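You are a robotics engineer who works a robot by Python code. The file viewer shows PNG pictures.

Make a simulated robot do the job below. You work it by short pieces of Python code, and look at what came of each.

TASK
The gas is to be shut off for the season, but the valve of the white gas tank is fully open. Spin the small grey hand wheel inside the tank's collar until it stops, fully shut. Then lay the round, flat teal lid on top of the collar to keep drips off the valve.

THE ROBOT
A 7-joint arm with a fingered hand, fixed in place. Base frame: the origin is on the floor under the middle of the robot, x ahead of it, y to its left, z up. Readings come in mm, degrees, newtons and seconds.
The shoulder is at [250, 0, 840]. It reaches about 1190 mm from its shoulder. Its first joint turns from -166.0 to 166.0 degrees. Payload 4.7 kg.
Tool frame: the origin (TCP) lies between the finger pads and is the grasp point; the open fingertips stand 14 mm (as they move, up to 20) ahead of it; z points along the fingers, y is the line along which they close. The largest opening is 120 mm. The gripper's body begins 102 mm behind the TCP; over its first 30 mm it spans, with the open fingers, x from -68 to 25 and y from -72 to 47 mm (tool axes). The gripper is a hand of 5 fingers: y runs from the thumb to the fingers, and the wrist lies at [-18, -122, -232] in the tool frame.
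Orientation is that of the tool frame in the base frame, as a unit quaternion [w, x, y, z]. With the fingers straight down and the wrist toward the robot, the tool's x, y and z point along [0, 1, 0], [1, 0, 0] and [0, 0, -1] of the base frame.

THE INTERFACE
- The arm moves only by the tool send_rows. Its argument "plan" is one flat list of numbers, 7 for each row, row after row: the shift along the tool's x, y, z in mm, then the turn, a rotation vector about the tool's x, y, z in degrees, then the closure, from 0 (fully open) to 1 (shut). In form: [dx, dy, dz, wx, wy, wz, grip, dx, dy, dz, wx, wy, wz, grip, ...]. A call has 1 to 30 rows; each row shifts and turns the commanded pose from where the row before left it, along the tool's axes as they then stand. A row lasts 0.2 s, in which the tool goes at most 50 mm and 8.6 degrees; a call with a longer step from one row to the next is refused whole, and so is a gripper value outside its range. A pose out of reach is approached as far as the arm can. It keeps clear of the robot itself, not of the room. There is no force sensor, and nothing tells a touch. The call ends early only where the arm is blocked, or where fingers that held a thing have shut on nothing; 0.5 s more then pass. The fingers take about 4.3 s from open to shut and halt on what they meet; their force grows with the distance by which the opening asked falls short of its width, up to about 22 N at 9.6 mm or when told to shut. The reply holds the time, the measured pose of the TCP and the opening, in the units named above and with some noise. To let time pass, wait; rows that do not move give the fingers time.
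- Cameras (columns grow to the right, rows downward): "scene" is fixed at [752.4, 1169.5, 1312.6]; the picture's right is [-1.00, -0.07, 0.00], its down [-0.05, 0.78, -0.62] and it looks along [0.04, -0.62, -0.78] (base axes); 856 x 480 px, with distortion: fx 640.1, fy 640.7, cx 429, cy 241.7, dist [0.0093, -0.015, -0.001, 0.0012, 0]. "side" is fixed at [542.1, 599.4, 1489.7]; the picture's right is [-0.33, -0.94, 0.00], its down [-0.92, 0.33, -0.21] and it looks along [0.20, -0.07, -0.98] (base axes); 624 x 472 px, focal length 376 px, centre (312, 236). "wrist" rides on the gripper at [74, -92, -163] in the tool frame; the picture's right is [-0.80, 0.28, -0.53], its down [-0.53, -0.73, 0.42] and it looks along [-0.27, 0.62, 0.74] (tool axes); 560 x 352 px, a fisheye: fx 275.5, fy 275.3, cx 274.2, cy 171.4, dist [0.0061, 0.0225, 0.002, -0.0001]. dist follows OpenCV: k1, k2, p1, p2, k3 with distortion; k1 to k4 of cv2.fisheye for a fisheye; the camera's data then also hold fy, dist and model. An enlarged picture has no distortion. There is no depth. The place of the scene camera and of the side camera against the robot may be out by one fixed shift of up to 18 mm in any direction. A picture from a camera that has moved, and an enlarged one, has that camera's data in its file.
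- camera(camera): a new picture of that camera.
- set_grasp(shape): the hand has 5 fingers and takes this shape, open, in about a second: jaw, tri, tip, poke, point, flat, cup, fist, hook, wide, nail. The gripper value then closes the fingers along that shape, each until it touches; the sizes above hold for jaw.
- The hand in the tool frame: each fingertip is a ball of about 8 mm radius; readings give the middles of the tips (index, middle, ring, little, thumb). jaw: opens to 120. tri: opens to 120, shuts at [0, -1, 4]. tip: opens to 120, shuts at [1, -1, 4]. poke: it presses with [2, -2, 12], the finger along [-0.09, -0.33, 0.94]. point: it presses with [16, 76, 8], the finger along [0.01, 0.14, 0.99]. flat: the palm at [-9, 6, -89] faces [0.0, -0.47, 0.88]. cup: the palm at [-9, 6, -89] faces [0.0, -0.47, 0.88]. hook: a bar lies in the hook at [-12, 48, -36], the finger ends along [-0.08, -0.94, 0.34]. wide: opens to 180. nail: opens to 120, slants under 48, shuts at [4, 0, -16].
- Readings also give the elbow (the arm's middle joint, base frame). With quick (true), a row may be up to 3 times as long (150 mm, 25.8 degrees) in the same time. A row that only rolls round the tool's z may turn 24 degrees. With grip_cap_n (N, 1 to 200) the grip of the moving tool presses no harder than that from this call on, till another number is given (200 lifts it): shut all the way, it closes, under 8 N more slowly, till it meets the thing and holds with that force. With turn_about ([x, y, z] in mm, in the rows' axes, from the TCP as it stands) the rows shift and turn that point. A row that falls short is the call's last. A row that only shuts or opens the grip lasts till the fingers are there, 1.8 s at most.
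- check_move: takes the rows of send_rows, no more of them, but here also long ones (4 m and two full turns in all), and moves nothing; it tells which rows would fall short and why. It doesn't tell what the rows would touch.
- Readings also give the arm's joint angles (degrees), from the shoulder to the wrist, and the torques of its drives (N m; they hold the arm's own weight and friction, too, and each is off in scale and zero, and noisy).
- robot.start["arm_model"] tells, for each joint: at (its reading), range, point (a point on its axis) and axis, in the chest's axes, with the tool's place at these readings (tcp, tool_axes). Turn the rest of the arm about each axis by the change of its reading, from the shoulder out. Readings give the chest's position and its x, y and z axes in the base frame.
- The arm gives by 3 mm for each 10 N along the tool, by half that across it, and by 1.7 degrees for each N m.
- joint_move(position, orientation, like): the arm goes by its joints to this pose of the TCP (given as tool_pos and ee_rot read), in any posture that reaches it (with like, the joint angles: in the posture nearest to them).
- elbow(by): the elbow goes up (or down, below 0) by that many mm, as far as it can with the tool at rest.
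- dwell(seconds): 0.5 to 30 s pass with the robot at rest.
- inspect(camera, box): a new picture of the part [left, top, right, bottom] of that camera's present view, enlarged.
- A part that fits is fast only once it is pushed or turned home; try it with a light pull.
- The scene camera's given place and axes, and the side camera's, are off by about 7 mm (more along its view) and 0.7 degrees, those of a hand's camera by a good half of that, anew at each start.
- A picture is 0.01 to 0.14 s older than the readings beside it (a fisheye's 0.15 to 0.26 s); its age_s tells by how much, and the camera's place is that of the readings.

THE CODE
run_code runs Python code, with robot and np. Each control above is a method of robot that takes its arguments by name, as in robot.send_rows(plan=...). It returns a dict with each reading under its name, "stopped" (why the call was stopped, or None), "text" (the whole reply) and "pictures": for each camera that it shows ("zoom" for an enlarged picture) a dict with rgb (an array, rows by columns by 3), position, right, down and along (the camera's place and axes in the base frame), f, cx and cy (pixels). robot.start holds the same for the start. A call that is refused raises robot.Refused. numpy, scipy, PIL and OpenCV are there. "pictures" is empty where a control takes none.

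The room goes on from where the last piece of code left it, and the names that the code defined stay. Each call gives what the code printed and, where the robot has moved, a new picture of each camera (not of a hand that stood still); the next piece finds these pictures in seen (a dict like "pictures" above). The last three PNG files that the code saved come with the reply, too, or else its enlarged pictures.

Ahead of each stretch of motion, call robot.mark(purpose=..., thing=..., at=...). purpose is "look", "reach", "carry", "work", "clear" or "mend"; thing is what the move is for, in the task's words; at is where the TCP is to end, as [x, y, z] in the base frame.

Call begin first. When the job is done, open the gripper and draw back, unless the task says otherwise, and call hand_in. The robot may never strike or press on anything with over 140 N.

Request:
begin()

```text
The code runs in /workdir/runs/start0.
t: 0.0
tool_pos: [409.4, 377.7, 641.6]
ee_rot: [0.0, 0.707, 0.707, 0.0]
gripper_width: 119.7
shape: jaw
fingertips: [[6.8, 68.0, 4.5], [-12.7, 67.5, 4.9], [-32.6, 68.3, 0.6], [-51.0, 66.6, -22.2], [-0.5, -68.5, 3.1]]
joint angles: [-84.1, -20.1, 60.8, 109.0, -59.8, 43.8, 133.7]
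joint torques: [-1.45, -11.45, -19.87, -7.66, -0.81, 0.5, -0.05]
elbow: [260.7, 107.6, 1229.0]
chest position: [249.4, 0.3, 839.8]
chest axes: [[1.0, 0.0, -0.0001], [0.0, 1.0, -0.0001], [0.0001, 0.0001, 1.0]]
at 0 s; pictures: scene, wrist, side
```

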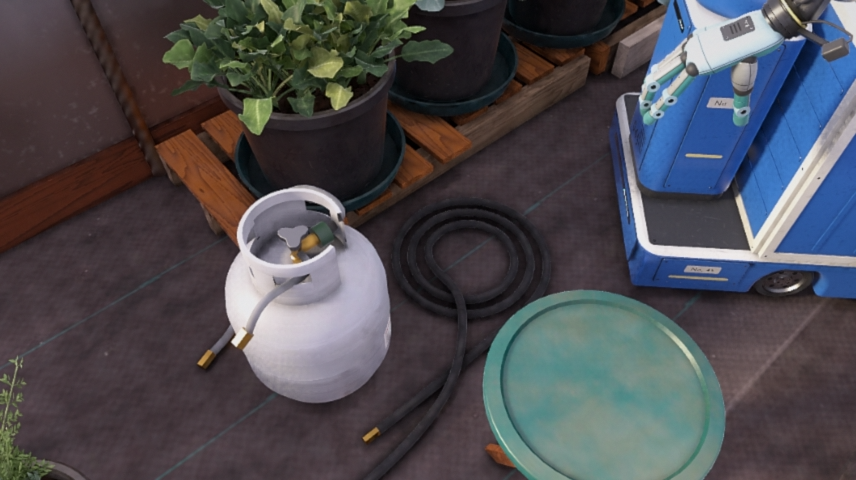

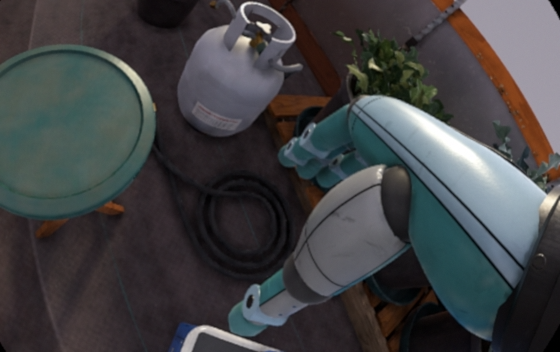

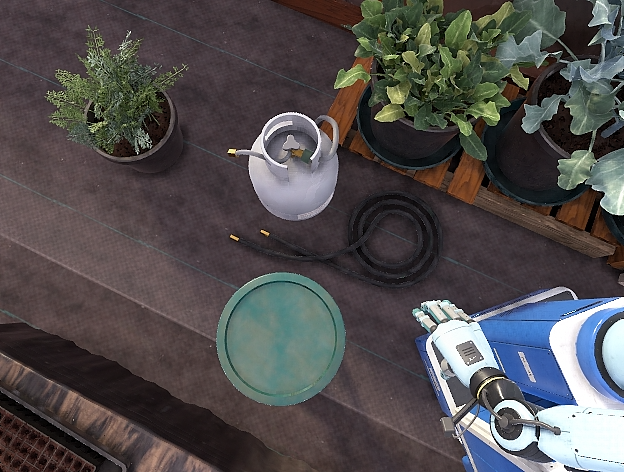

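```python
import numpy as np, cv2
from PIL import Image
print(robot.start.keys())
print(robot.start['arm_model'])
for k,v in robot.start['pictures'].items():
    print(k,{a:b for a,b in v.items() if a!='rgb'})
a=robot.inspect(camera='scene',box=[220,170,370,310])
b=robot.inspect(camera='side',box=[245,100,345,190])
for r in (a,b):
    print(r['text']); print({k:(v if k!='rgb' else v.shape) for k,v in r['pictures']['zoom'].items()})
```

```text
dict_keys(['stopped', 'text', 't', 'tool_pos', 'ee_rot', 'gripper_width', 'shape', 'fingertips', 'joint angles', 'joint torques', 'elbow', 'chest position', 'chest axes', 'pictures', 'arm_model'])
{'at': [-84.05, -20.07, 60.82, 109.0, -59.78, 43.84, 133.66], 'range': [[-164.0, 164.0], [-84.0, 118.0], [-26.0, 95.0], [2.0, 147.0], [-164.0, 164.0], [-115.0, 115.0], [-172.0, 172.0]], 'point': [[-0.1, -0.1, -159.9], [-0.1, -0.1, 0.1], [-8.7, -83.3, 229.1], [11.1, 107.0, 386.0], [22.1, 212.9, 288.0], [37.5, 360.2, 34.0], [79.6, 360.2, -21.9]], 'axis': [[0.0001, 0.0001, -1.0], [-0.9946, 0.1036, -0.0001], [-0.9946, 0.1036, -0.0001], [-0.9946, 0.1036, -0.0001], [0.0523, 0.5012, -0.8638], [-0.5778, -0.6903, -0.4355], [0.6019, 0.0, -0.7986]], 'slides': [False, False, False, False, False, False, False], 'tcp': [159.9, 378.1, -198.3], 'tool_axes': [[0.0001, 1.0, 0.0], [1.0, -0.0001, 0.0001], [0.0001, 0.0, -1.0]]}
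scene {'position': array([ 752.4, 1169.5, 1312.6]), 'right': array([-0.9976, -0.0686,  0.    ]), 'down': array([-0.0536,  0.7788, -0.625 ]), 'along': array([ 0.0429, -0.6235, -0.7806]), 'f': 640.1, 'cx': 429.0, 'cy': 241.7, 'fy': 640.7, 'dist': array([ 0.0093, -0.015 , -0.001 ,  0.0012,  0.    ]), 'model': 'radial', 'age_s': 0.121}
wrist {'position': array([317.8, 452.1, 803.6]), 'right': array([ 0.2792, -0.8035,  0.5258]), 'down': array([-0.7323, -0.5323, -0.4247]), 'along': array([ 0.6212, -0.2664, -0.737 ]), 'f': 275.5, 'cx': 274.2, 'cy': 171.4, 'fy': 275.3, 'dist': array([ 0.0061,  0.0225,  0.002 , -0.0001]), 'model': 'fisheye', 'age_s': 0.253}
side {'position': array([ 542.1,  599.4, 1489.7]), 'right': array([-0.3333, -0.9428,  0.    ]), 'down': array([-0.9216,  0.3258, -0.2108]), 'along': array([ 0.1988, -0.0703, -0.9775]), 'f': 375.8, 'cx': 312.0, 'cy': 236.0, 'age_s': 0.108}
3.42 times; it has an f, cx and cy of its own
{'position': array([ 752.4, 1169.5, 1312.6]), 'right': array([-0.9976, -0.0686,  0.    ]), 'down': array([-0.0536,  0.7788, -0.625 ]), 'along': array([ 0.0429, -0.6235, -0.7806]), 'f': 2191.0, 'cx': 886.8, 'cy': 245.1, 'age_s': 0.121, 'rgb': (479, 856, 3)}
5.25 times; it has an f, cx and cy of its own
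{'position': array([ 542.1,  599.4, 1489.7]), 'right': array([-0.3333, -0.9428,  0.    ]), 'down': array([-0.9216,  0.3258, -0.2108]), 'along': array([ 0.1988, -0.0703, -0.9775]), 'f': 1971.1, 'cx': 401.2, 'cy': 713.2, 'age_s': 0.108, 'rgb': (472, 624, 3)}
at 0 s; pictures: 002_zoom.png, 003_zoom.png
```

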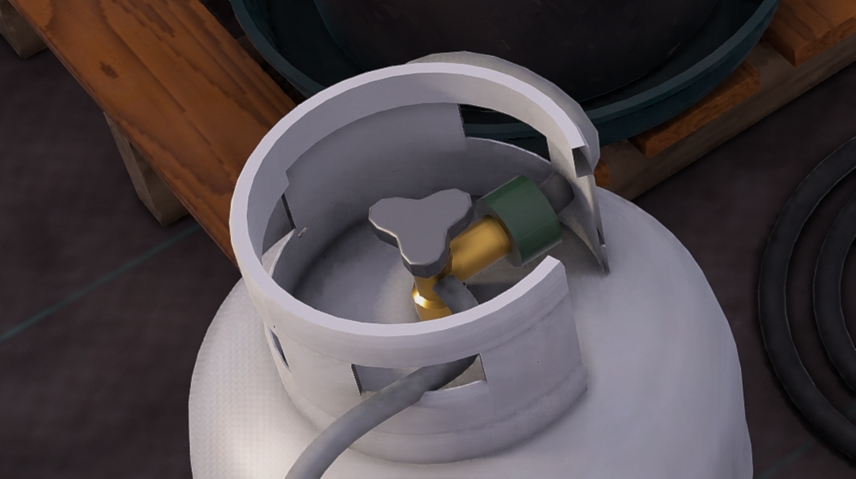

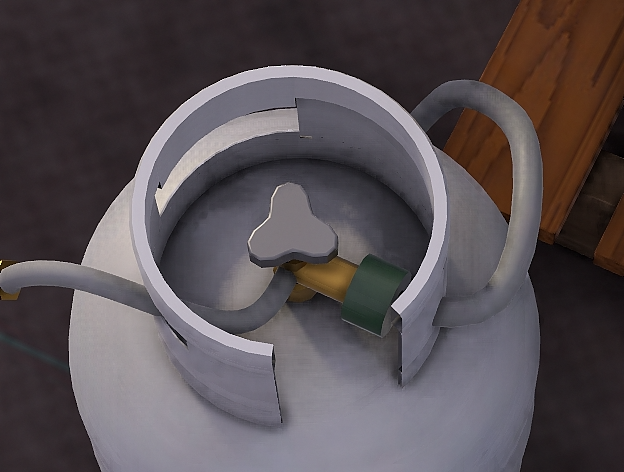

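```python
from scipy.spatial.transform import Rotation as Rot
from scipy.optimize import least_squares
def ray(cam,u,v):
    f=cam['f']; fy=cam.get('fy',f)
    K=np.array([[f,0,cam['cx']],[0,fy,cam['cy']],[0,0,1.]])
    if cam.get('model')=='fisheye':
        x,y=cv2.fisheye.undistortPoints(np.array([[[u,v]]],float),K,np.array(cam['dist'],float))[0,0]
    elif 'dist' in cam:
        x,y=cv2.undistortPoints(np.array([[[u,v]]],float),K,np.array(cam['dist'],float))[0,0]
    else:
        x,y=(u-cam['cx'])/f,(v-cam['cy'])/fy
    d=x*np.array(cam['right'])+y*np.array(cam['down'])+np.array(cam['along'])
    return np.array(cam['position'],float),d/np.linalg.norm(d)
def proj(cam,P):
    P=np.atleast_2d(np.array(P,float))-cam['position']
    Pc=np.stack([P@cam['right'],P@cam['down'],P@cam['along']],1)
    f=cam['f']; fy=cam.get('fy',f)
    K=np.array([[f,0,cam['cx']],[0,fy,cam['cy']],[0,0,1.]])
    if cam.get('model')=='fisheye':
        return cv2.fisheye.projectPoints(Pc[None],np.zeros(3),np.zeros(3),K,np.array(cam['dist'],float))[0][0]
    return cv2.projectPoints(Pc,np.zeros(3),np.zeros(3),K,np.array(cam.get('dist',np.zeros(5)),float))[0][:,0]
def tri(*rs):
    A=np.zeros((3,3));b=np.zeros(3)
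    for o,d in rs:
        M=np.eye(3)-np.outer(d,d);A+=M;b+=M@o
    P=np.linalg.solve(A,b)
    return P,[round(float(np.linalg.norm(np.cross(P-o,d))),1) for o,d in rs]
def onz(cam,u,v,z):
    o,d=ray(cam,u,v);return o+d*(z-o[2])/d[2]
np.set_printoptions(precision=1,suppress=True)
A=a['pictures']['zoom'];B=b['pictures']['zoom']
print('wheel',tri(ray(A,422,220),ray(B,292,228)))
print('collar end1 (left)',tri(ray(A,561,261),ray(B,272,355)),tri(ray(A,548,255),ray(B,272,344)))
print('collar end2',tri(ray(A,585,146),ray(B,400,314)),tri(ray(A,571,148),ray(B,392,305)))
w1=robot.inspect(camera='scene',box=[250,205,330,270])['pictures']['zoom']
l1=robot.inspect(camera='scene',box=[470,280,740,480])['pictures']['zoom']
l2=robot.inspect(camera='side',box=[200,260,360,420])['pictures']['zoom']
l3=robot.inspect(camera='wrist',box=[0,30,180,250])['pictures']['zoom']
w3=robot.inspect(camera='wrist',box=[200,0,320,90])['pictures']['zoom']
Image.fromarray(l1['rgb']).save('l1.png');Image.fromarray(l2['rgb']).save('l2.png');Image.fromarray(l3['rgb']).save('l3.png')
```

```text
wheel (array([1033.5,  490.7,  463.5]), [0.9, 0.9])
collar end1 (left) (array([955.6, 527.4, 484.2]), [1.9, 1.9]) (array([961.7, 525.3, 485.3]), [1.4, 1.4])
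collar end2 (array([955.1, 453.9, 484.4]), [1.6, 1.6]) (array([961.6, 456.3, 484.9]), [1.4, 1.4])
at 0 s; pictures: l1.png, l2.png, l3.png
```

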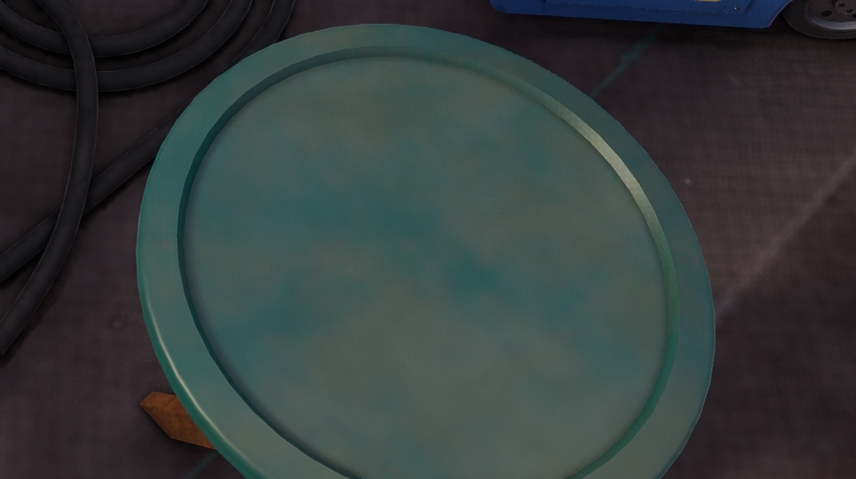

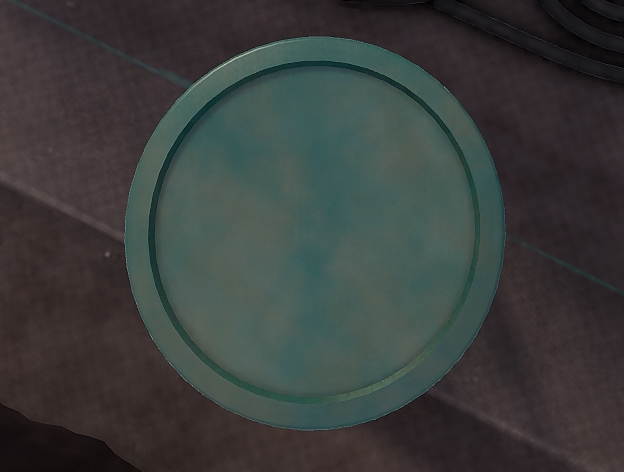

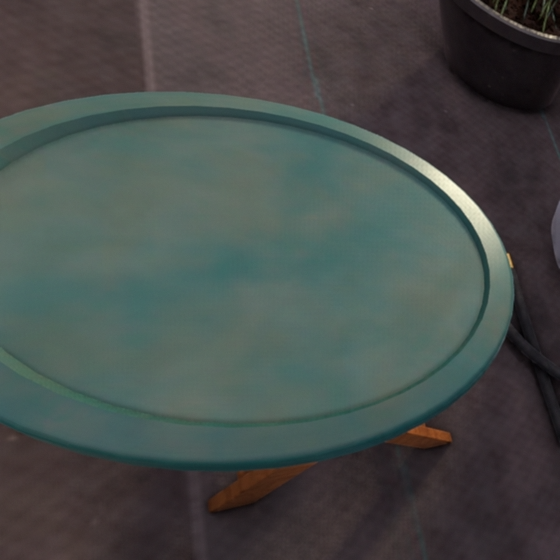

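```python
def circfit(obs,x0):
    def res(x):
        r=[]
        for cam,pts in obs:
            for u,v in pts:
                P=onz(cam,u,v,x[2]); r.append(np.hypot(P[0]-x[0],P[1]-x[1])-x[3])
        return r
    s=least_squares(res,x0);return s.x,np.std(s.fun)
def circ_z(cam,pts,z):
    P=np.array([onz(cam,u,v,z) for u,v in pts])
    s=least_squares(lambda x:np.hypot(P[:,0]-x[0],P[:,1]-x[1])-x[2],[*P[:,:2].mean(0),100]);return s.x,round(np.std(s.fun),2)
o1=[(137,250),(370,23),(715,320),(160,145),(230,66),(560,75),(670,205),(690,435),(175,390)]
o2=[(124,240),(315,36),(506,230),(315,431),(180,95),(450,95),(450,372),(180,372)]
o3=[(175,91),(514,285),(230,469),(0,422),(0,117),(400,145)]
i1=[(178,240),(385,47),(680,315),(200,155),(250,410),(630,455)]
i2=[(148,235),(315,61),(481,232),(315,404)]
print(circfit([(l1,o1),(l2,o2)],[550,700,600,150]))
print(circfit([(l1,i1),(l2,i2)],[550,700,600,150]))
print(circfit([(l1,o1),(l2,o2),(l3,o3)],[550,700,600,150]))
for z in (480,500,520,540):
    print(z,circ_z(l1,o1,z),circ_z(l2,o2,z),circ_z(l3,o3,z))
c1=[(230,225),(260,145),(330,88),(440,63),(530,85),(280,303),(380,335),(480,320)]
c2=[(132,205),(290,65),(447,205),(175,107),(400,105),(180,315),(420,290)]
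print(circfit([(A,c1),(B,c2)],[1030,490,485,90]))
Image.fromarray(w1['rgb']).save('w1.png');Image.fromarray(w3['rgb']).save('w3.png')
Image.fromarray(robot.start['pictures']['wrist']['rgb']).resize((1400,880),Image.LANCZOS).save('w.png')
```

```text
(array([517. , 701.7, 386.3, 183.9]), np.float64(2.995877698564765))
(array([513.9, 703.1, 391.3, 160. ]), np.float64(3.70736102821155))
(array([516.1, 700.1, 379.6, 184.3]), np.float64(3.4109317646465285))
480 (array([539.1, 751. , 166.3]), np.float64(2.23)) (array([521.9, 691.9, 167.7]), np.float64(1.09)) (array([469.4, 641.3, 138.4]), np.float64(0.79))
500 (array([544.3, 761.1, 162.3]), np.float64(2.18)) (array([522.3, 690.1, 164.4]), np.float64(1.07)) (array([460. , 629.6, 129.8]), np.float64(0.75))
520 (array([549.4, 771.1, 158.4]), np.float64(2.12)) (array([522.7, 688.2, 161. ]), np.float64(1.05)) (array([450.7, 617.9, 121.3]), np.float64(0.7))
540 (array([554.5, 781.2, 154.4]), np.float64(2.07)) (array([523.1, 686.4, 157.7]), np.float64(1.03)) (array([441.3, 606.2, 112.7]), np.float64(0.65))
(array([1035.1,  490.6,  484.2,   87.5]), np.float64(1.3540292824963795))
at 0 s; pictures: w1.png, w3.png, w.png
```

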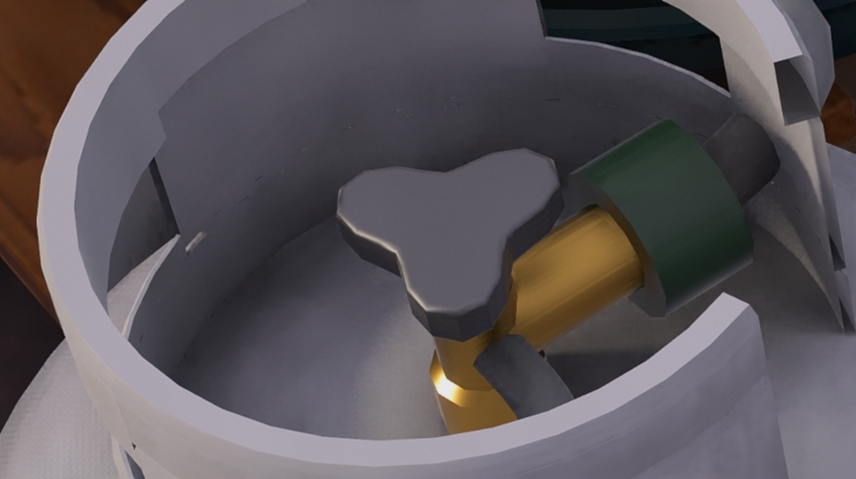

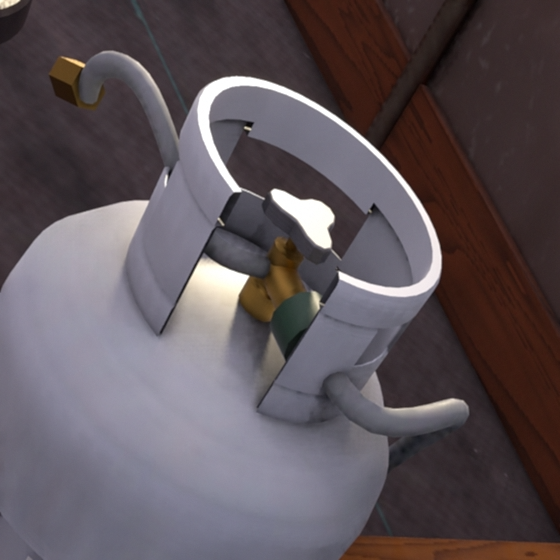

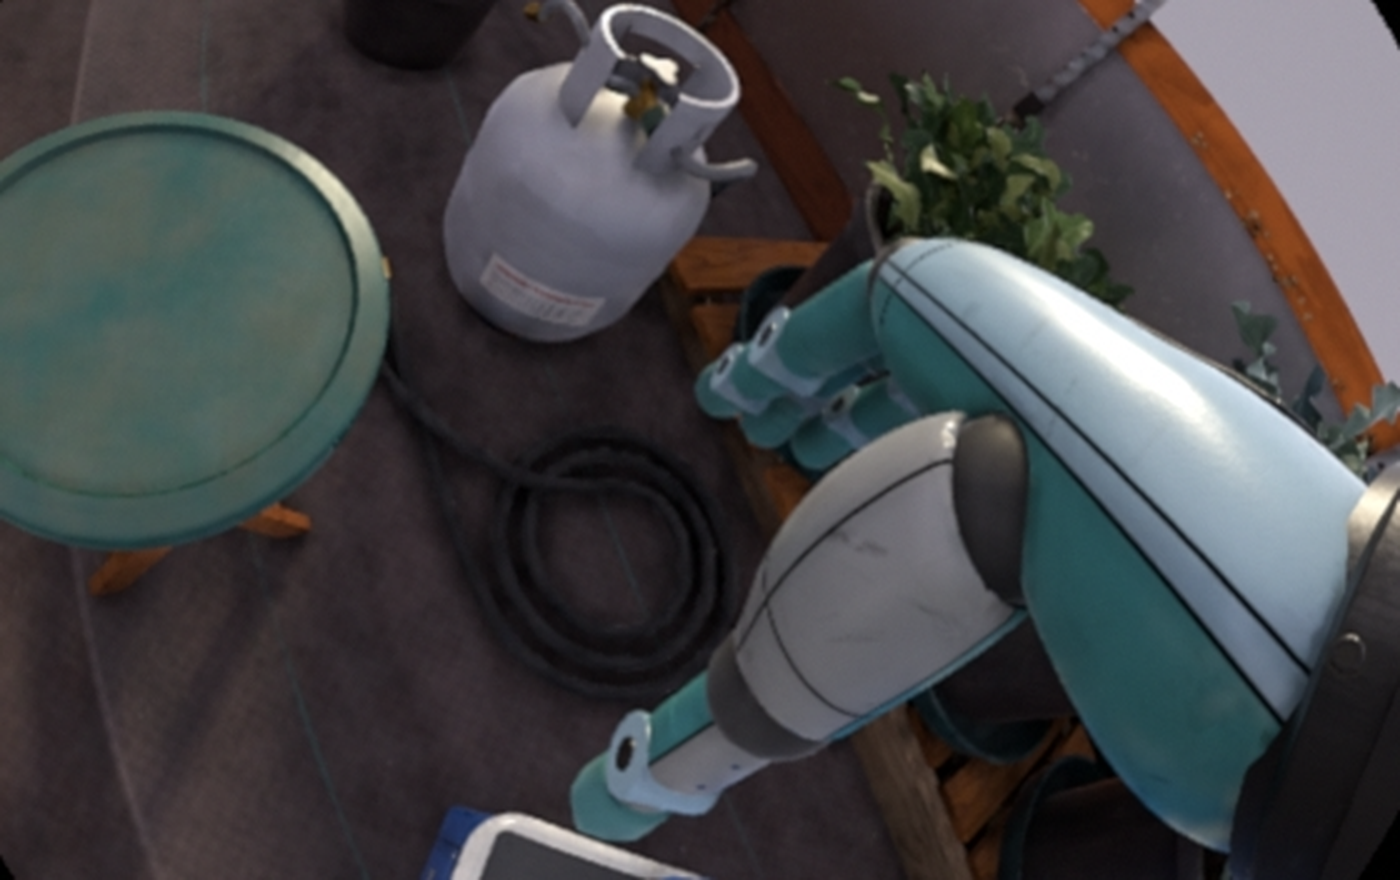

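```python
def topview(cam,c,z,half=60,s=6):
    n=int(2*half*s)
    g=(np.arange(n)+.5)/s-half
    X=c[0]-g[:,None]+0*g[None,:];Y=c[1]-g[None,:]+0*g[:,None]
    uv=proj(cam,np.stack([X.ravel(),Y.ravel(),np.full(n*n,z)],1)).reshape(n,n,2).astype(np.float32)
    return cv2.remap(np.ascontiguousarray(cam['rgb']),uv[...,0],uv[...,1],cv2.INTER_CUBIC)
def grid(im,half,s,step=10):
    im=im.copy()
    for k in np.arange(-half,half+1,step):
        p=int((k+half)*s)
        for j in np.arange(-half,half+1,step):
            cv2.circle(im,(p,int((j+half)*s)),3 if k==0 and j==0 else 1,(255,0,0),-1)
    return im
ims=[grid(topview(c,[1033.5,490.7],463.5,40,6),40,6) for c in (w1,B,w3)]
Image.fromarray(np.hstack(ims)).save('top.png')
print(proj(w3,[[1033.5,490.7,463.5],[955.6,527.4,484.2],[955.1,453.9,484.4]]))
def pose(r):
    q=r['ee_rot'];return np.array(r['tool_pos'],float),Rot.from_quat([q[1],q[2],q[3],q[0]]).as_matrix()
def tips(r):
    p,R=pose(r);return p+np.array(r['fingertips'])@R.T
def overlay(cam,P,rad=8,col=(255,0,0),im=None):
    im=np.ascontiguousarray(cam['rgb']).copy() if im is None else im
    for Q,(u,v) in zip(np.atleast_2d(P),proj(cam,P)):
        d=(Q-cam['position'])@cam['along']
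        cv2.circle(im,(int(round(u)),int(round(v))),max(1,int(round(rad*cam['f']/d))),col,1,cv2.LINE_AA)
    return im
h1=robot.inspect(camera='scene',box=[620,40,780,140])['pictures']['zoom']
h2=robot.inspect(camera='side',box=[400,285,490,385])['pictures']['zoom']
T0=tips(robot.start)
Image.fromarray(overlay(h1,T0)).save('h1.png');Image.fromarray(overlay(h2,T0)).save('h2.png')
```

```text
[[332.3 207.1]
 [257.7 181.6]
 [363.5 270.6]]
at 0 s; pictures: top.png, h1.png, h2.png
```

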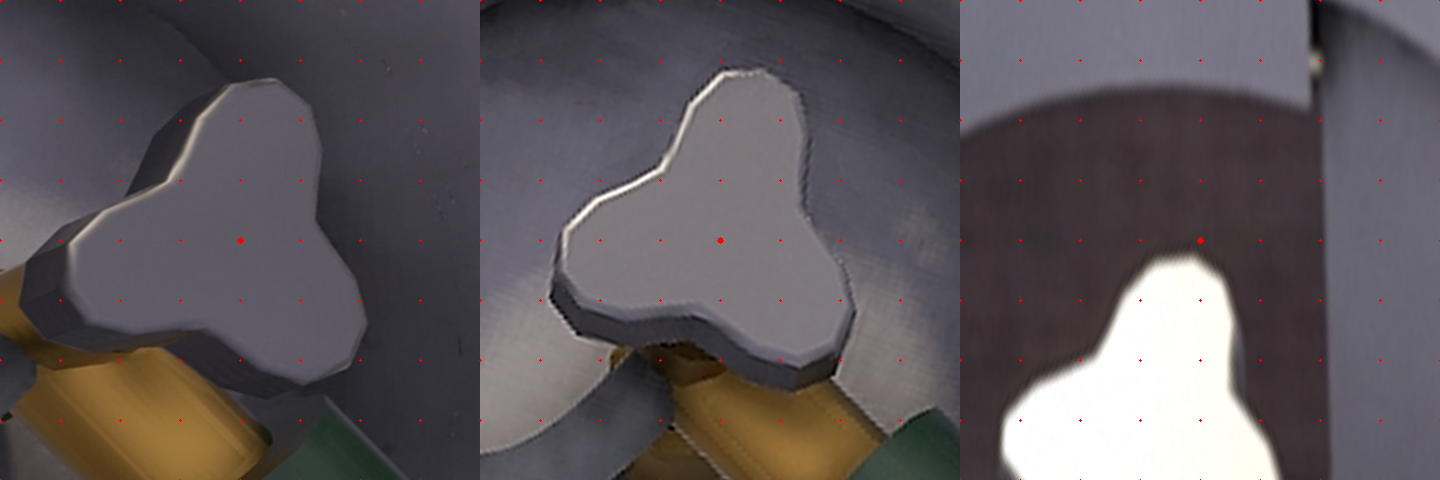

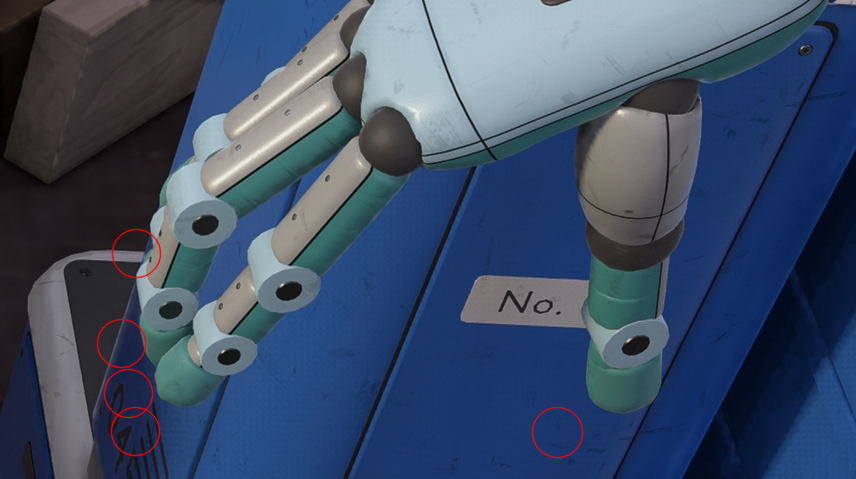

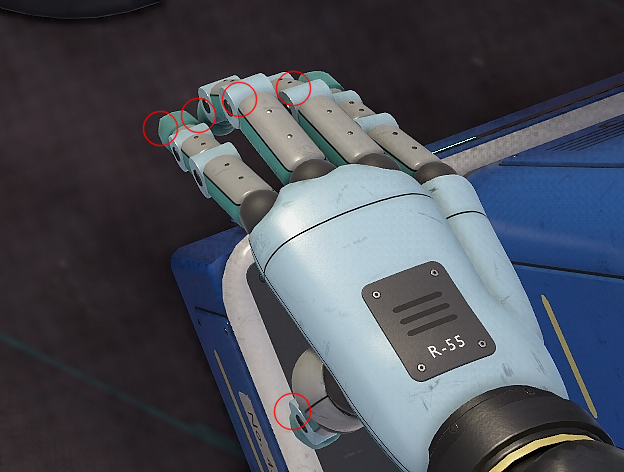

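```python
CAL={'scene':np.zeros(6),'side':np.zeros(6),'wrist':np.zeros(6),'shift':np.zeros(3)}
def camname(c):
    if np.linalg.norm(c['position']-np.array([752.4,1169.5,1312.6]))<1: return 'scene'
    if np.linalg.norm(c['position']-np.array([542.1,599.4,1489.7]))<1: return 'side'
    return 'wrist'
def cor(c,cal=None):
    cal=cal or CAL
    n=camname(c);x=cal[n]
    M=np.stack([c['right'],c['down'],c['along']],1)
    M2=M@Rot.from_rotvec(np.radians(x[3:])).as_matrix()
    d=dict(c);d['position']=c['position']+M@x[:3]+(0 if n=='wrist' else cal['shift'])
    d['right'],d['down'],d['along']=M2.T
    return d
S0=robot.start['pictures']
known=[(h1,T0[0],(183,380),1.5),(h1,T0[4],(622,380),2.5),(h2,T0[0],(178,129),1.5),(h2,T0[4],(316,428),3),
       (S0['wrist'],T0[0],(722/2.5,390/2.5),1.5),(S0['wrist'],T0[4],(620/2.5,795/2.5),2.5)]
free={'wheel':[(A,(422,220)),(B,(291,230)),(w3,(306,217))],
      'e1':[(A,(561,261)),(B,(272,355)),(w3,(233,193))],
      'e2':[(A,(585,146)),(B,(400,314)),(w3,(338,279))]}
circs={'lid':[(l1,o1),(l2,o2),(l3,[(175,91),(514,285),(0,117),(400,145),(230,463),(0,416)])],
       'collar':[(A,c1),(B,c2),(w3,[(196,110),(235,76),(441,262),(395,297),(330,112),(400,180)])]}
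circ0={'lid':[516,700,380,184],'collar':[1035,490,484,87.5]}
def bundle():
    fk=list(free);ck=list(circs)
    x0=np.concatenate([CAL['scene'],CAL['side'],CAL['wrist'],CAL['shift']]+[tri(*[ray(cor(c),*uv) for c,uv in free[k]])[0] for k in fk]+[circ0[k] for k in ck])
    def unpack(x): return {'scene':x[:6],'side':x[6:12],'wrist':x[12:18],'shift':x[18:21]}
    def res(x):
        cal=unpack(x);r=[]
        for n in ('scene','side'): r+=list(cal[n]/np.array([4,4,7,.45,.45,.45]))
        r+=list(cal['wrist']/np.array([2.3,2.3,4,.26,.26,.26]))+list(cal['shift']/9)
        for c,P,uv,s in known:
            o,d=ray(cor(c,cal),*uv);r+=list(np.cross(P-o,d)/s)
        for i,k in enumerate(fk):
            P=x[21+3*i:24+3*i]
            for c,uv in free[k]:
                o,d=ray(cor(c,cal),*uv);r+=list(np.cross(P-o,d)/1.0)
        for i,k in enumerate(ck):
            C=x[21+3*len(fk)+4*i:][:4]
            for c,pts in circs[k]:
                cc=cor(c,cal)
                for uv in pts:
                    P=onz(cc,*uv,C[2]);r.append((np.hypot(*(P[:2]-C[:2]))-C[3])/2)
        return r
    s=least_squares(res,x0);x=s.x
    sd=np.sqrt(np.diag(np.linalg.inv(s.jac.T@s.jac)))
    CAL.update(unpack(x));out={}
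    for i,k in enumerate(fk): out[k]=x[21+3*i:24+3*i];print(k,out[k],'+-',sd[21+3*i:24+3*i])
    for i,k in enumerate(ck): out[k]=x[21+3*len(fk)+4*i:][:4];circ0[k]=out[k];print(k,out[k],'+-',sd[21+3*len(fk)+4*i:][:4])
    print(CAL,'cost',s.cost,len(s.fun));return out
G=bundle()
print('green coupling face top',tri(ray(cor(A),522,176),ray(cor(B),408,275)))
print('green axis, inner face',tri(ray(cor(w1),618,244),ray(cor(B),354,288)))
AM=robot.start['arm_model'];CH=np.array(robot.start['chest position'])
def fk(q,allp=False):
    R=np.eye(3);t=np.zeros(3);pts=[];axs=[]
    for i in range(7):
        a_=np.array(AM['axis'][i]);a_/=np.linalg.norm(a_);p=np.array(AM['point'][i])
        pts.append(R@p+t+CH);axs.append(R@a_)
        Ri=Rot.from_rotvec(a_*np.radians(q[i]-AM['at'][i])).as_matrix()
        t=t+R@(p-Ri@p);R=R@Ri
    P=R@np.array(AM['tcp'])+t+CH;Rt=R@np.array(AM['tool_axes']).T
    return (P,Rt,np.array(pts),np.array(axs)) if allp else (P,Rt)
RG=np.array(AM['range'])
def ik(P,R,q0):
    q0=np.clip(np.array(q0,float),RG[:,0]+.1,RG[:,1]-.1)
    def res(q):
        p,r=fk(q);return np.concatenate([p-P,np.degrees(Rot.from_matrix(r@R.T).as_rotvec())*4,(q-q0)*.01])
    s=least_squares(res,q0,bounds=(RG[:,0],RG[:,1]));return s.x,np.linalg.norm(s.fun[:6])
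R0=np.array([[0,1,0],[1,0,0],[0,0,-1.]]).T
def Rz(a): return Rot.from_euler('z',a,degrees=True).as_matrix()
def Rdown(yaw): return Rz(yaw)@R0
W=G['wheel']
for sgn in (1,-1):
    q=np.array(AM['at'])
    for yaw in range(0,sgn*200,sgn*15):
        q,e=ik(W,Rdown(yaw),q);print(yaw,q,round(e,1))
```

```text
wheel [1039.9  498.   441.7] +- [5.  2.5 3.6]
e1 [962.  533.9 463.4] +- [4.3 2.4 3.3]
e2 [962.1 460.2 463.4] +- [4.3 2.3 3.3]
lid [522.1 706.2 366.9 184.3] +- [1.9 2.6 3.4 1.5]
collar [1041.5  497.7  463.7   87.6] +- [5.1 2.5 3.5 0.9]
{'scene': array([-0.6,  0.7,  5.6, -0.4, -0.3, -0.4]), 'side': array([-0.5,  0.7,  2. , -0. , -0.3, -0.2]), 'wrist': array([-1.6,  1.7,  0.1, -0.2,  0.1,  0.2]), 'shift': array([  1.5,   0.3, -13.3])} cost 18.254627832567316 110
green coupling face top (array([1004.4,  440.5,  412.3]), [0.0, 0.0])
green axis, inner face (array([1012. ,  471.3,  401.7]), [0.3, 0.3])
0 [-35.7  64.8  19.8  46.1 -50.8  26.9  77.4] 0.0
15 [-33.5  65.   15.8  52.4 -45.2  15.7  59.1] 0.0
30 [-31.3  66.4  12.3  55.3  -4.9   9.1   5.8] 0.0
45 [-29.1  60.6  31.3  36.4  31.7  18.3 -43.2] 0.0
60 [-27.2  63.3  32.8  28.   40.8  29.9 -64. ] 0.0
75 [-25.8  69.8  27.7  22.   42.3  42.6 -76.6] 0.0
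90 [-24.9  81.   16.2  16.   40.7  56.8 -85.1] 0.0
105 [-24.6 100.2  -9.9  15.5  38.9  70.1 -92.5] 8.3
120 [ -24.9  100.    -9.9   15.5   37.9   75.3 -104.5] 29.0
135 [ -25.5   99.6   -9.9   15.5   35.1   80.1 -116.2] 48.6
150 [ -26.5   99.1   -9.9   15.5   30.8   84.6 -127.8] 65.8
165 [ -27.8   98.7   -9.9   15.5   25.    88.5 -139.8] 80.0
180 [ -29.3   98.3   -9.9   15.5   18.    91.6 -152.3] 90.1
195 [ -31.1   98.1   -9.9   15.5   10.    93.9 -165.2] 95.7
0 [-35.7  64.8  19.8  46.1 -50.8  26.9  77.4] 0.0
-15 [-37.5  68.4  17.8  41.3 -49.3  39.   88.2] 0.0
-30 [-38.8  74.6  13.2  34.9 -45.3  52.1  96. ] 0.0
-45 [-39.6  85.5   4.5  24.8 -40.5  67.3 101.5] 0.0
-60 [-39.8 100.2  -9.9  15.5 -36.8  80.9 107.6] 12.1
-75 [-39.4  99.9  -9.9  15.5 -33.5  85.4 119.4] 32.7
-90 [-38.8  99.5  -9.9  15.5 -28.7  89.2 131.1] 51.9
-105 [-37.7  99.   -9.9  15.5 -22.5  92.2 143.2] 68.7
-120 [-36.4  98.6  -9.9  15.5 -15.2  94.3 155.7] 82.2
-135 [-34.7  98.3  -9.9  15.5  -7.1  95.3 168.6] 91.5
-150 [-32.   97.9  -9.9  15.9   1.3  95.3 172. ] 103.0
-165 [-28.7  94.7  -9.9  23.4  11.1  90.3 172. ] 128.7
-180 [-25.   87.9  -9.9  41.2  25.7  76.8 172. ] 155.8
-195 [-22.9  81.4  -9.9  60.1  44.8  59.8 172. ] 172.1
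at 0 s; pictures: none, as the robot has not moved
```

```python
sc,sd=cor(S0['scene']),cor(S0['side'])
for a_,b_ in [((257,115),(350,76)),((430,50),(473,147)),((338,95),(390,112)),((325,65),(398,95))]:
    print(tri(ray(sc,*a_),ray(sd,*b_)))
from scipy.spatial.transform import Slerp
CMD={'p':np.array([409.4,377.7,641.6]),'R':R0.copy(),'g':0.0}
def rows_from(poses,st=None):
    st=st or CMD;p,R=st['p'],st['R'];plan=[]
    for P,Rn,g in poses:
        plan+=list(R.T@(P-p))+list(np.degrees(Rot.from_matrix(R.T@Rn).as_rotvec()))+[float(g)]
        p,R=P,Rn
    return [float(v) for v in plan]
def ease(n,k=.25):
    t=(np.arange(n)+.5)/n;v=np.minimum(1,np.minimum(t,1-t)/k);return np.cumsum(v)/v.sum()
def seg(P,R,g,n,st=None,k=.25):
    st=st or CMD;sl=Slerp([0,1],Rot.from_matrix([st['R'],R]))
    return [(st['p']+(np.array(P)-st['p'])*s,sl(min(s,1)).as_matrix(),st['g']+(g-st['g'])*min(s,1)) for s in ease(n,k)]
def last(ps): return dict(p=ps[-1][0],R=ps[-1][1],g=ps[-1][2])
def go(poses,**kw):
    global LAST
    r=robot.send_rows(plan=rows_from(poses),**kw);CMD.update(last(poses));LAST=r
    p,R=pose(r)
    print('t',r['t'],'stopped',r['stopped'],'pos',p,'err',p-CMD['p'],'rot err',np.degrees(Rot.from_matrix(R@CMD['R'].T).as_rotvec()).round(2),'w',r['gripper_width'])
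    return r
ps=seg([1040,500,505],Rdown(95),.4,20)
print(robot.check_move(plan=rows_from(ps))['text'])
for yaw in (95,98,101,105):
    print(yaw,robot.check_move(plan=rows_from(ps+[(np.array([1040,502,441.]),Rdown(yaw),.4)]))['text'])
```

```text
(array([1144.4,  279.8,  515.2]), [2.8, 2.8])
(array([840.9,  18.6, 485.5]), [1.9, 1.9])
(array([1003.2,  212.7,  514.7]), [0.8, 0.8])
(array([1022.4,  192.9,  564.8]), [2.4, 2.4])
every row is in reach
fingertips at the last pose, as now bent (base frame): [[1028.0, 567.0, 501.0], [1048.0, 569.0, 500.0], [1067.0, 572.0, 505.0], [1086.0, 571.0, 527.0], [1047.0, 431.0, 502.0]]
95 every row is in reach
fingertips at the last pose, as now bent (base frame): [[1028.0, 569.0, 437.0], [1048.0, 571.0, 436.0], [1068.0, 574.0, 441.0], [1086.0, 573.0, 463.0], [1047.0, 433.0, 438.0]]
98 every row is in reach
fingertips at the last pose, as now bent (base frame): [[1024.0, 569.0, 437.0], [1044.0, 571.0, 436.0], [1064.0, 575.0, 441.0], [1082.0, 576.0, 463.0], [1050.0, 434.0, 438.0]]
101 would fall short: row 21 (row 21: the arm is stretched; short by 11.0 mm and 1.0 degrees; no clear posture reaches the last pose from here; it does with the tool turned by [25.0, -17.0, 0.0] degrees about the base axes)
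fingertips at the last pose, as now bent (base frame): [[1021.0, 568.0, 437.0], [1040.0, 571.0, 436.0], [1060.0, 576.0, 441.0], [1078.0, 578.0, 463.0], [1054.0, 434.0, 438.0]]
105 would fall short: row 21 (row 21: the arm is stretched; short by 24.0 mm and 4.0 degrees; no clear posture reaches the last pose from here; it does with the tool turned by [8.0, -29.0, 0.0] degrees about the base axes)
fingertips at the last pose, as now bent (base frame): [[1016.0, 566.0, 437.0], [1036.0, 571.0, 436.0], [1055.0, 577.0, 441.0], [1073.0, 580.0, 463.0], [1058.0, 435.0, 438.0]]
at 0 s; pictures: scene, wrist, side
```

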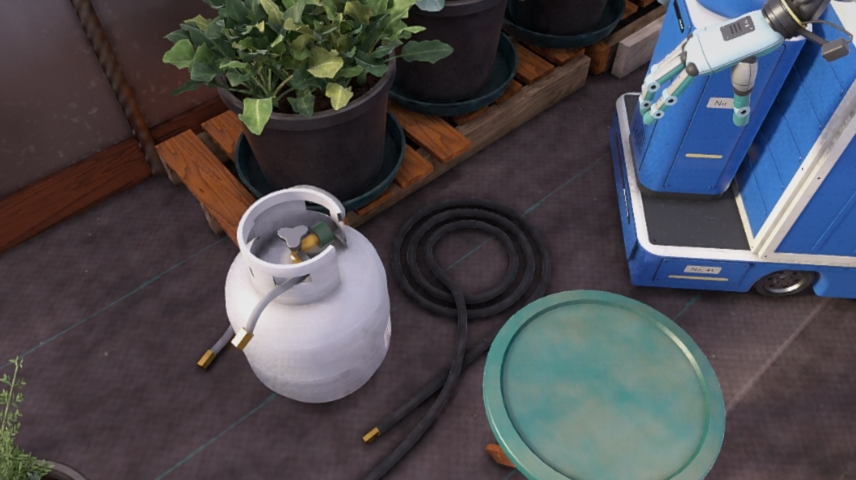

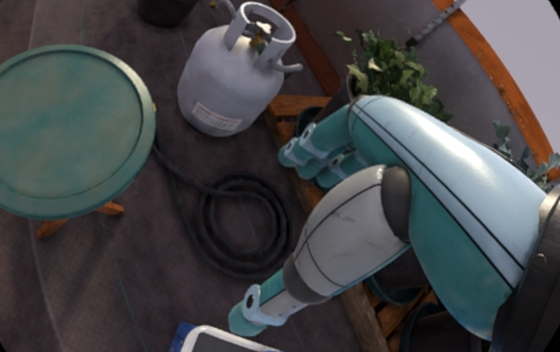

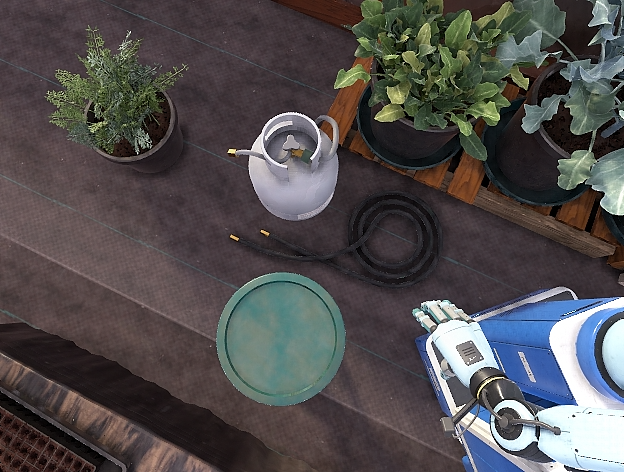

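```python
robot.mark(purpose='reach',thing='small grey hand wheel',at=[1040,500,500])
r=robot.set_grasp(shape='tri');print(r['text'])
r_tri=r
r=go(seg([1040,500,500],Rdown(94),.38,19))
print(r['text'])
T1=tips(r);r1=r
g1=robot.inspect(camera='scene',box=[220,140,370,290])['pictures']['zoom']
g2=robot.inspect(camera='side',box=[245,90,345,190])['pictures']['zoom']
gw=robot.camera(camera='wrist')['pictures']['wrist']
g3=robot.inspect(camera='wrist',box=[130,130,350,330])['pictures']['zoom']
for n,c in (('g1',g1),('g2',g2),('g3',g3)):
    im=overlay(cor(c),T1);im=overlay(cor(c),[W,G['e1'],G['e2']],1,(0,255,0),im);Image.fromarray(im).save(n+'.png')
```

```text
t: 0.9
tool_pos: [409.4, 377.7, 641.7]
ee_rot: [0.0, 0.707, 0.707, 0.0]
gripper_width: 118.7
shape: tri
fingertips: [[9.2, 68.0, 3.0], [-11.5, 67.5, 4.6], [-29.8, -9.4, -63.4], [-43.8, -10.2, -66.6], [0.3, -68.4, 1.4]]
joint angles: [-84.1, -20.1, 60.8, 109.0, -59.8, 43.9, 133.7]
joint torques: [-1.53, -11.61, -19.66, -7.52, -0.77, 0.49, -0.05]
elbow: [260.7, 107.6, 1229.0]
chest position: [249.4, 0.3, 839.8]
chest axes: [[1.0, 0.0, -0.0001], [0.0, 1.0, -0.0001], [0.0001, 0.0001, 1.0]]
t 5.5 stopped None pos [1039.7  500.8  500.7] err [-0.3  0.8  0.7] rot err [-0.1 -0.2  0.1] w 75.2
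t: 5.5
tool_pos: [1039.7, 500.8, 500.7]
ee_rot: [0.002, -0.036, 0.999, -0.001]
gripper_width: 75.2
shape: tri
fingertips: [[10.5, 46.5, 5.2], [-10.8, 45.0, 4.3], [-29.9, -8.7, -64.6], [-44.0, -9.7, -72.8], [0.8, -46.1, 4.2]]
joint angles: [-24.9, 76.6, 17.3, 15.5, -140.6, -62.0, 94.4]
joint torques: [-1.87, -46.19, -28.94, -13.37, 1.45, -0.31, -0.05]
elbow: [681.4, 202.5, 837.2]
joints allow a turn about the tool's z of: [50.0, 0.0]
chest position: [249.4, 0.3, 839.8]
chest axes: [[1.0, 0.0, -0.0002], [0.0, 1.0, -0.0001], [0.0002, 0.0001, 1.0]]
at 6 s; pictures: scene, wrist, side, g1.png, g2.png, g3.png
```

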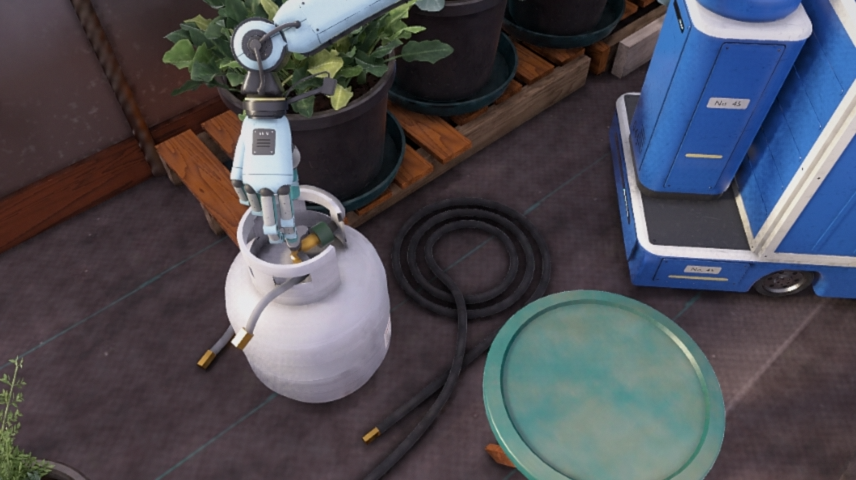

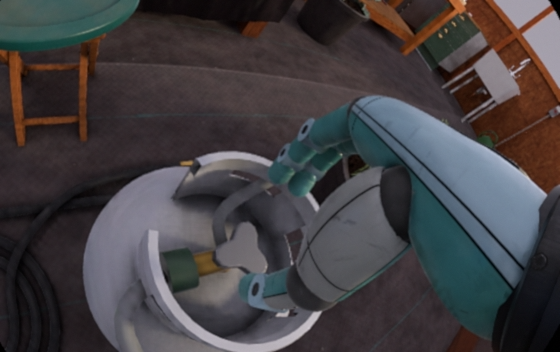

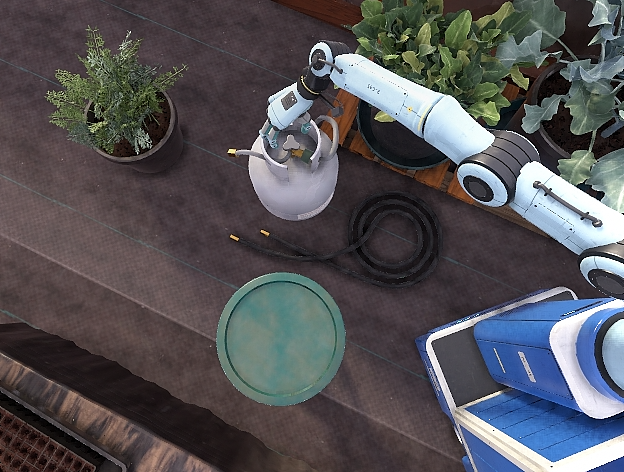

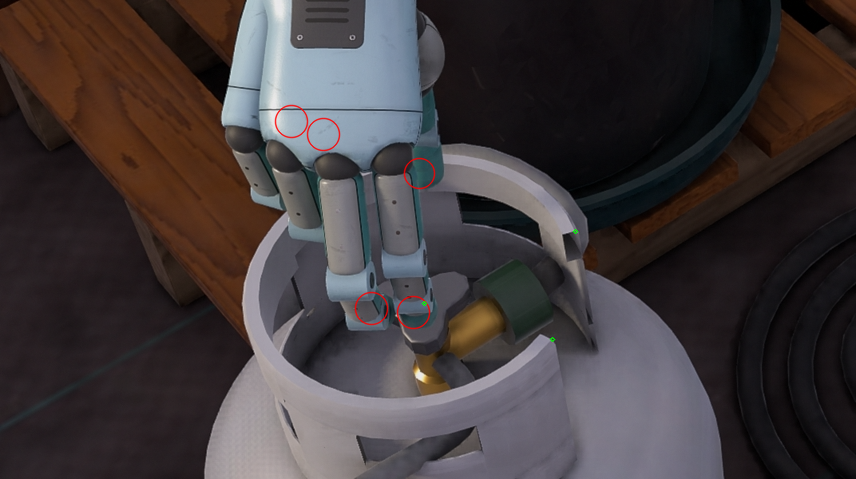

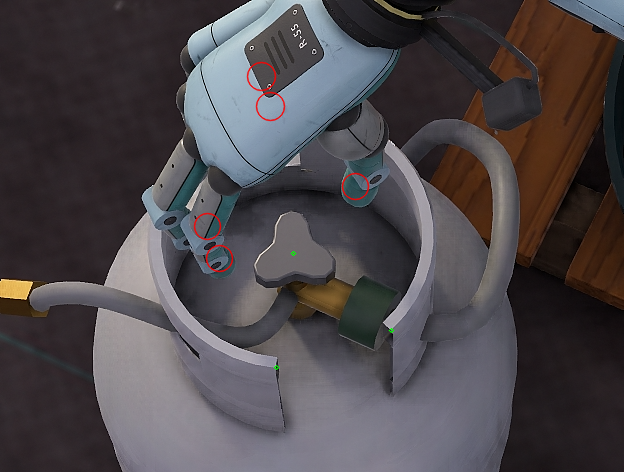

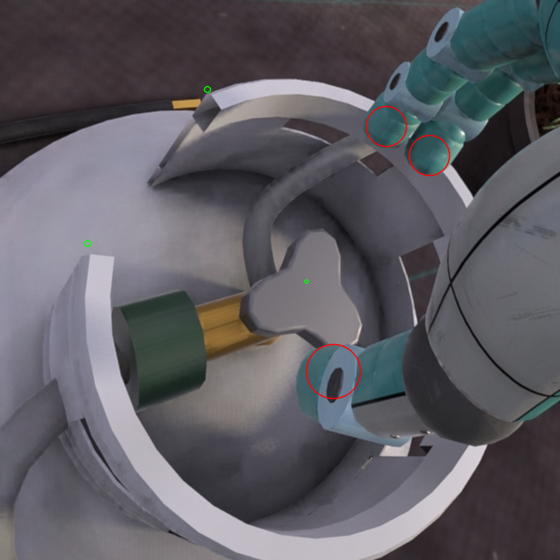

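```python
free['wheel'].append((g3,(309,294)))
free['e1'].append((g3,(211,94)));free['e2'].append((g3,(89,254)))
circs['collar'].append((g3,[(290,79),(370,100),(85,350),(125,470),(200,545),(440,515),(480,455)]))
known+=[(g3,T1[0],(387,128),1),(g3,T1[1],(430,155),1),(g1,T1[0],(415,317),2),(g1,T1[4],(424,172),2.5),(g2,T1[0],(219,262),2),(g2,T1[4],(359,191),2.5)]
G=bundle();W=G['wheel']
ims=[grid(topview(cor(c),W,W[2],40,6),40,6) for c in (w1,B,g3)]
Image.fromarray(np.hstack(ims)).save('top.png')
st_=robot.inspect(camera='wrist',box=[0,0,150,150])['pictures']['zoom'];Image.fromarray(st_['rgb']).save('stool.png')
ps=[(np.array([W[0],W[1],441.]),Rdown(y),.4) for y in np.arange(94,-50,-6)]
print(robot.check_move(plan=rows_from(ps))['text'])
q=np.array(LAST['joint angles'])
for P,R,g in ps:
    q,e=ik(P,R,q);print(q,round(e,1))
```

```text
wheel [1043.4  496.2  440.3] +- [1.  0.9 1.6]
e1 [964.3 533.  463.1] +- [0.9 0.8 1.4]
e2 [964.5 458.9 462.8] +- [0.9 0.8 1.5]
lid [523.9 706.3 366.1 184.6] +- [1.  1.3 2.3 0.7]
collar [1044.2  496.   462.9   88.1] +- [1.1 0.9 1.5 0.5]
{'scene': array([-0.8,  0.7,  5.2, -0.3, -0.4, -0.3]), 'side': array([-0.6,  1. ,  1.3,  0.1, -0.2, -0.1]), 'wrist': array([-2. ,  1.3,  1.6, -0.2,  0.2,  0.3]), 'shift': array([  1.1,   1.9, -12.2])} cost 23.02589434109377 144
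would fall short: row 12, 13, 14, 15, 16, 17, 18, 19, 20, 21, 22, 23, 24 (row 12: joint 5 at its end (1 is at the shoulder); short by 0.0 mm and 6.0 degrees; another posture of the arm reaches the last pose)
fingertips at the last pose, as now bent (base frame): [[1084.0, 472.0, 436.0], [1069.0, 456.0, 437.0], [1017.0, 480.0, 506.0], [1006.0, 472.0, 514.0], [1011.0, 528.0, 437.0]]
[ -24.6   87.8    9.1   12.7 -140.4  -62.2   94.1] 0.0
[ -24.8   80.3   16.9   16.6 -139.2  -55.3   96.1] 0.0
[ -25.1   75.2   21.8   19.8 -138.2  -49.2   99. ] 0.0
[ -25.5   71.4   25.2   22.7 -137.6  -43.6  102.5] 0.0
[ -26.    68.3   27.8   25.4 -137.5  -38.2  106.6] 0.0
[ -26.6   65.8   29.4   28.2 -137.9  -33.   111.4] 0.0
[ -27.2   63.9   30.2   31.1 -139.1  -28.1  117.1] 0.0
[ -27.9   62.6   29.9   34.4 -141.5  -23.2  124.2] 0.0
[ -28.7   62.1   28.2   38.4 -145.9  -18.6  133.4] 0.0
[ -29.6   62.5   24.8   43.2 -153.9  -14.4  146.3] 0.0
[ -30.4   76.2   -7.9   66.8 -164.    -8.3  161.3] 0.5
[ -30.3   76.6   -9.9   69.7 -164.    -5.6  166. ] 12.8
[ -30.1   76.2   -9.9   71.3 -164.    -3.4  170.7] 25.6
[ -30.    75.7   -9.9   73.4 -160.7   -0.4  172. ] 38.9
[-34.   77.6 -10.3  67.5 -53.6  17.7  71.9] 0.0
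[-34.9  78.2 -10.6  66.4 -55.1  22.1  78.5] 0.0
[-35.7  79.1 -10.9  64.9 -54.9  26.7  83.5] 0.0
[-36.5  80.2 -11.3  63.  -53.8  31.5  87.4] 0.0
[-37.1  81.5 -11.8  60.6 -52.1  36.4  90.7] 0.0
[-37.7  83.1 -12.3  57.7 -50.1  41.5  93.6] 0.0
[-38.3  85.  -12.8  54.2 -48.   46.9  96.1] 0.0
[-38.7  87.3 -13.4  49.9 -45.8  52.5  98.4] 0.0
[-39.1  90.  -14.   44.6 -43.5  58.5 100.3] 0.0
[-39.3  93.6 -14.4  37.3 -41.2  65.2 101.8] 0.0
at 6 s; pictures: scene, wrist, side, top.png, stool.png
```

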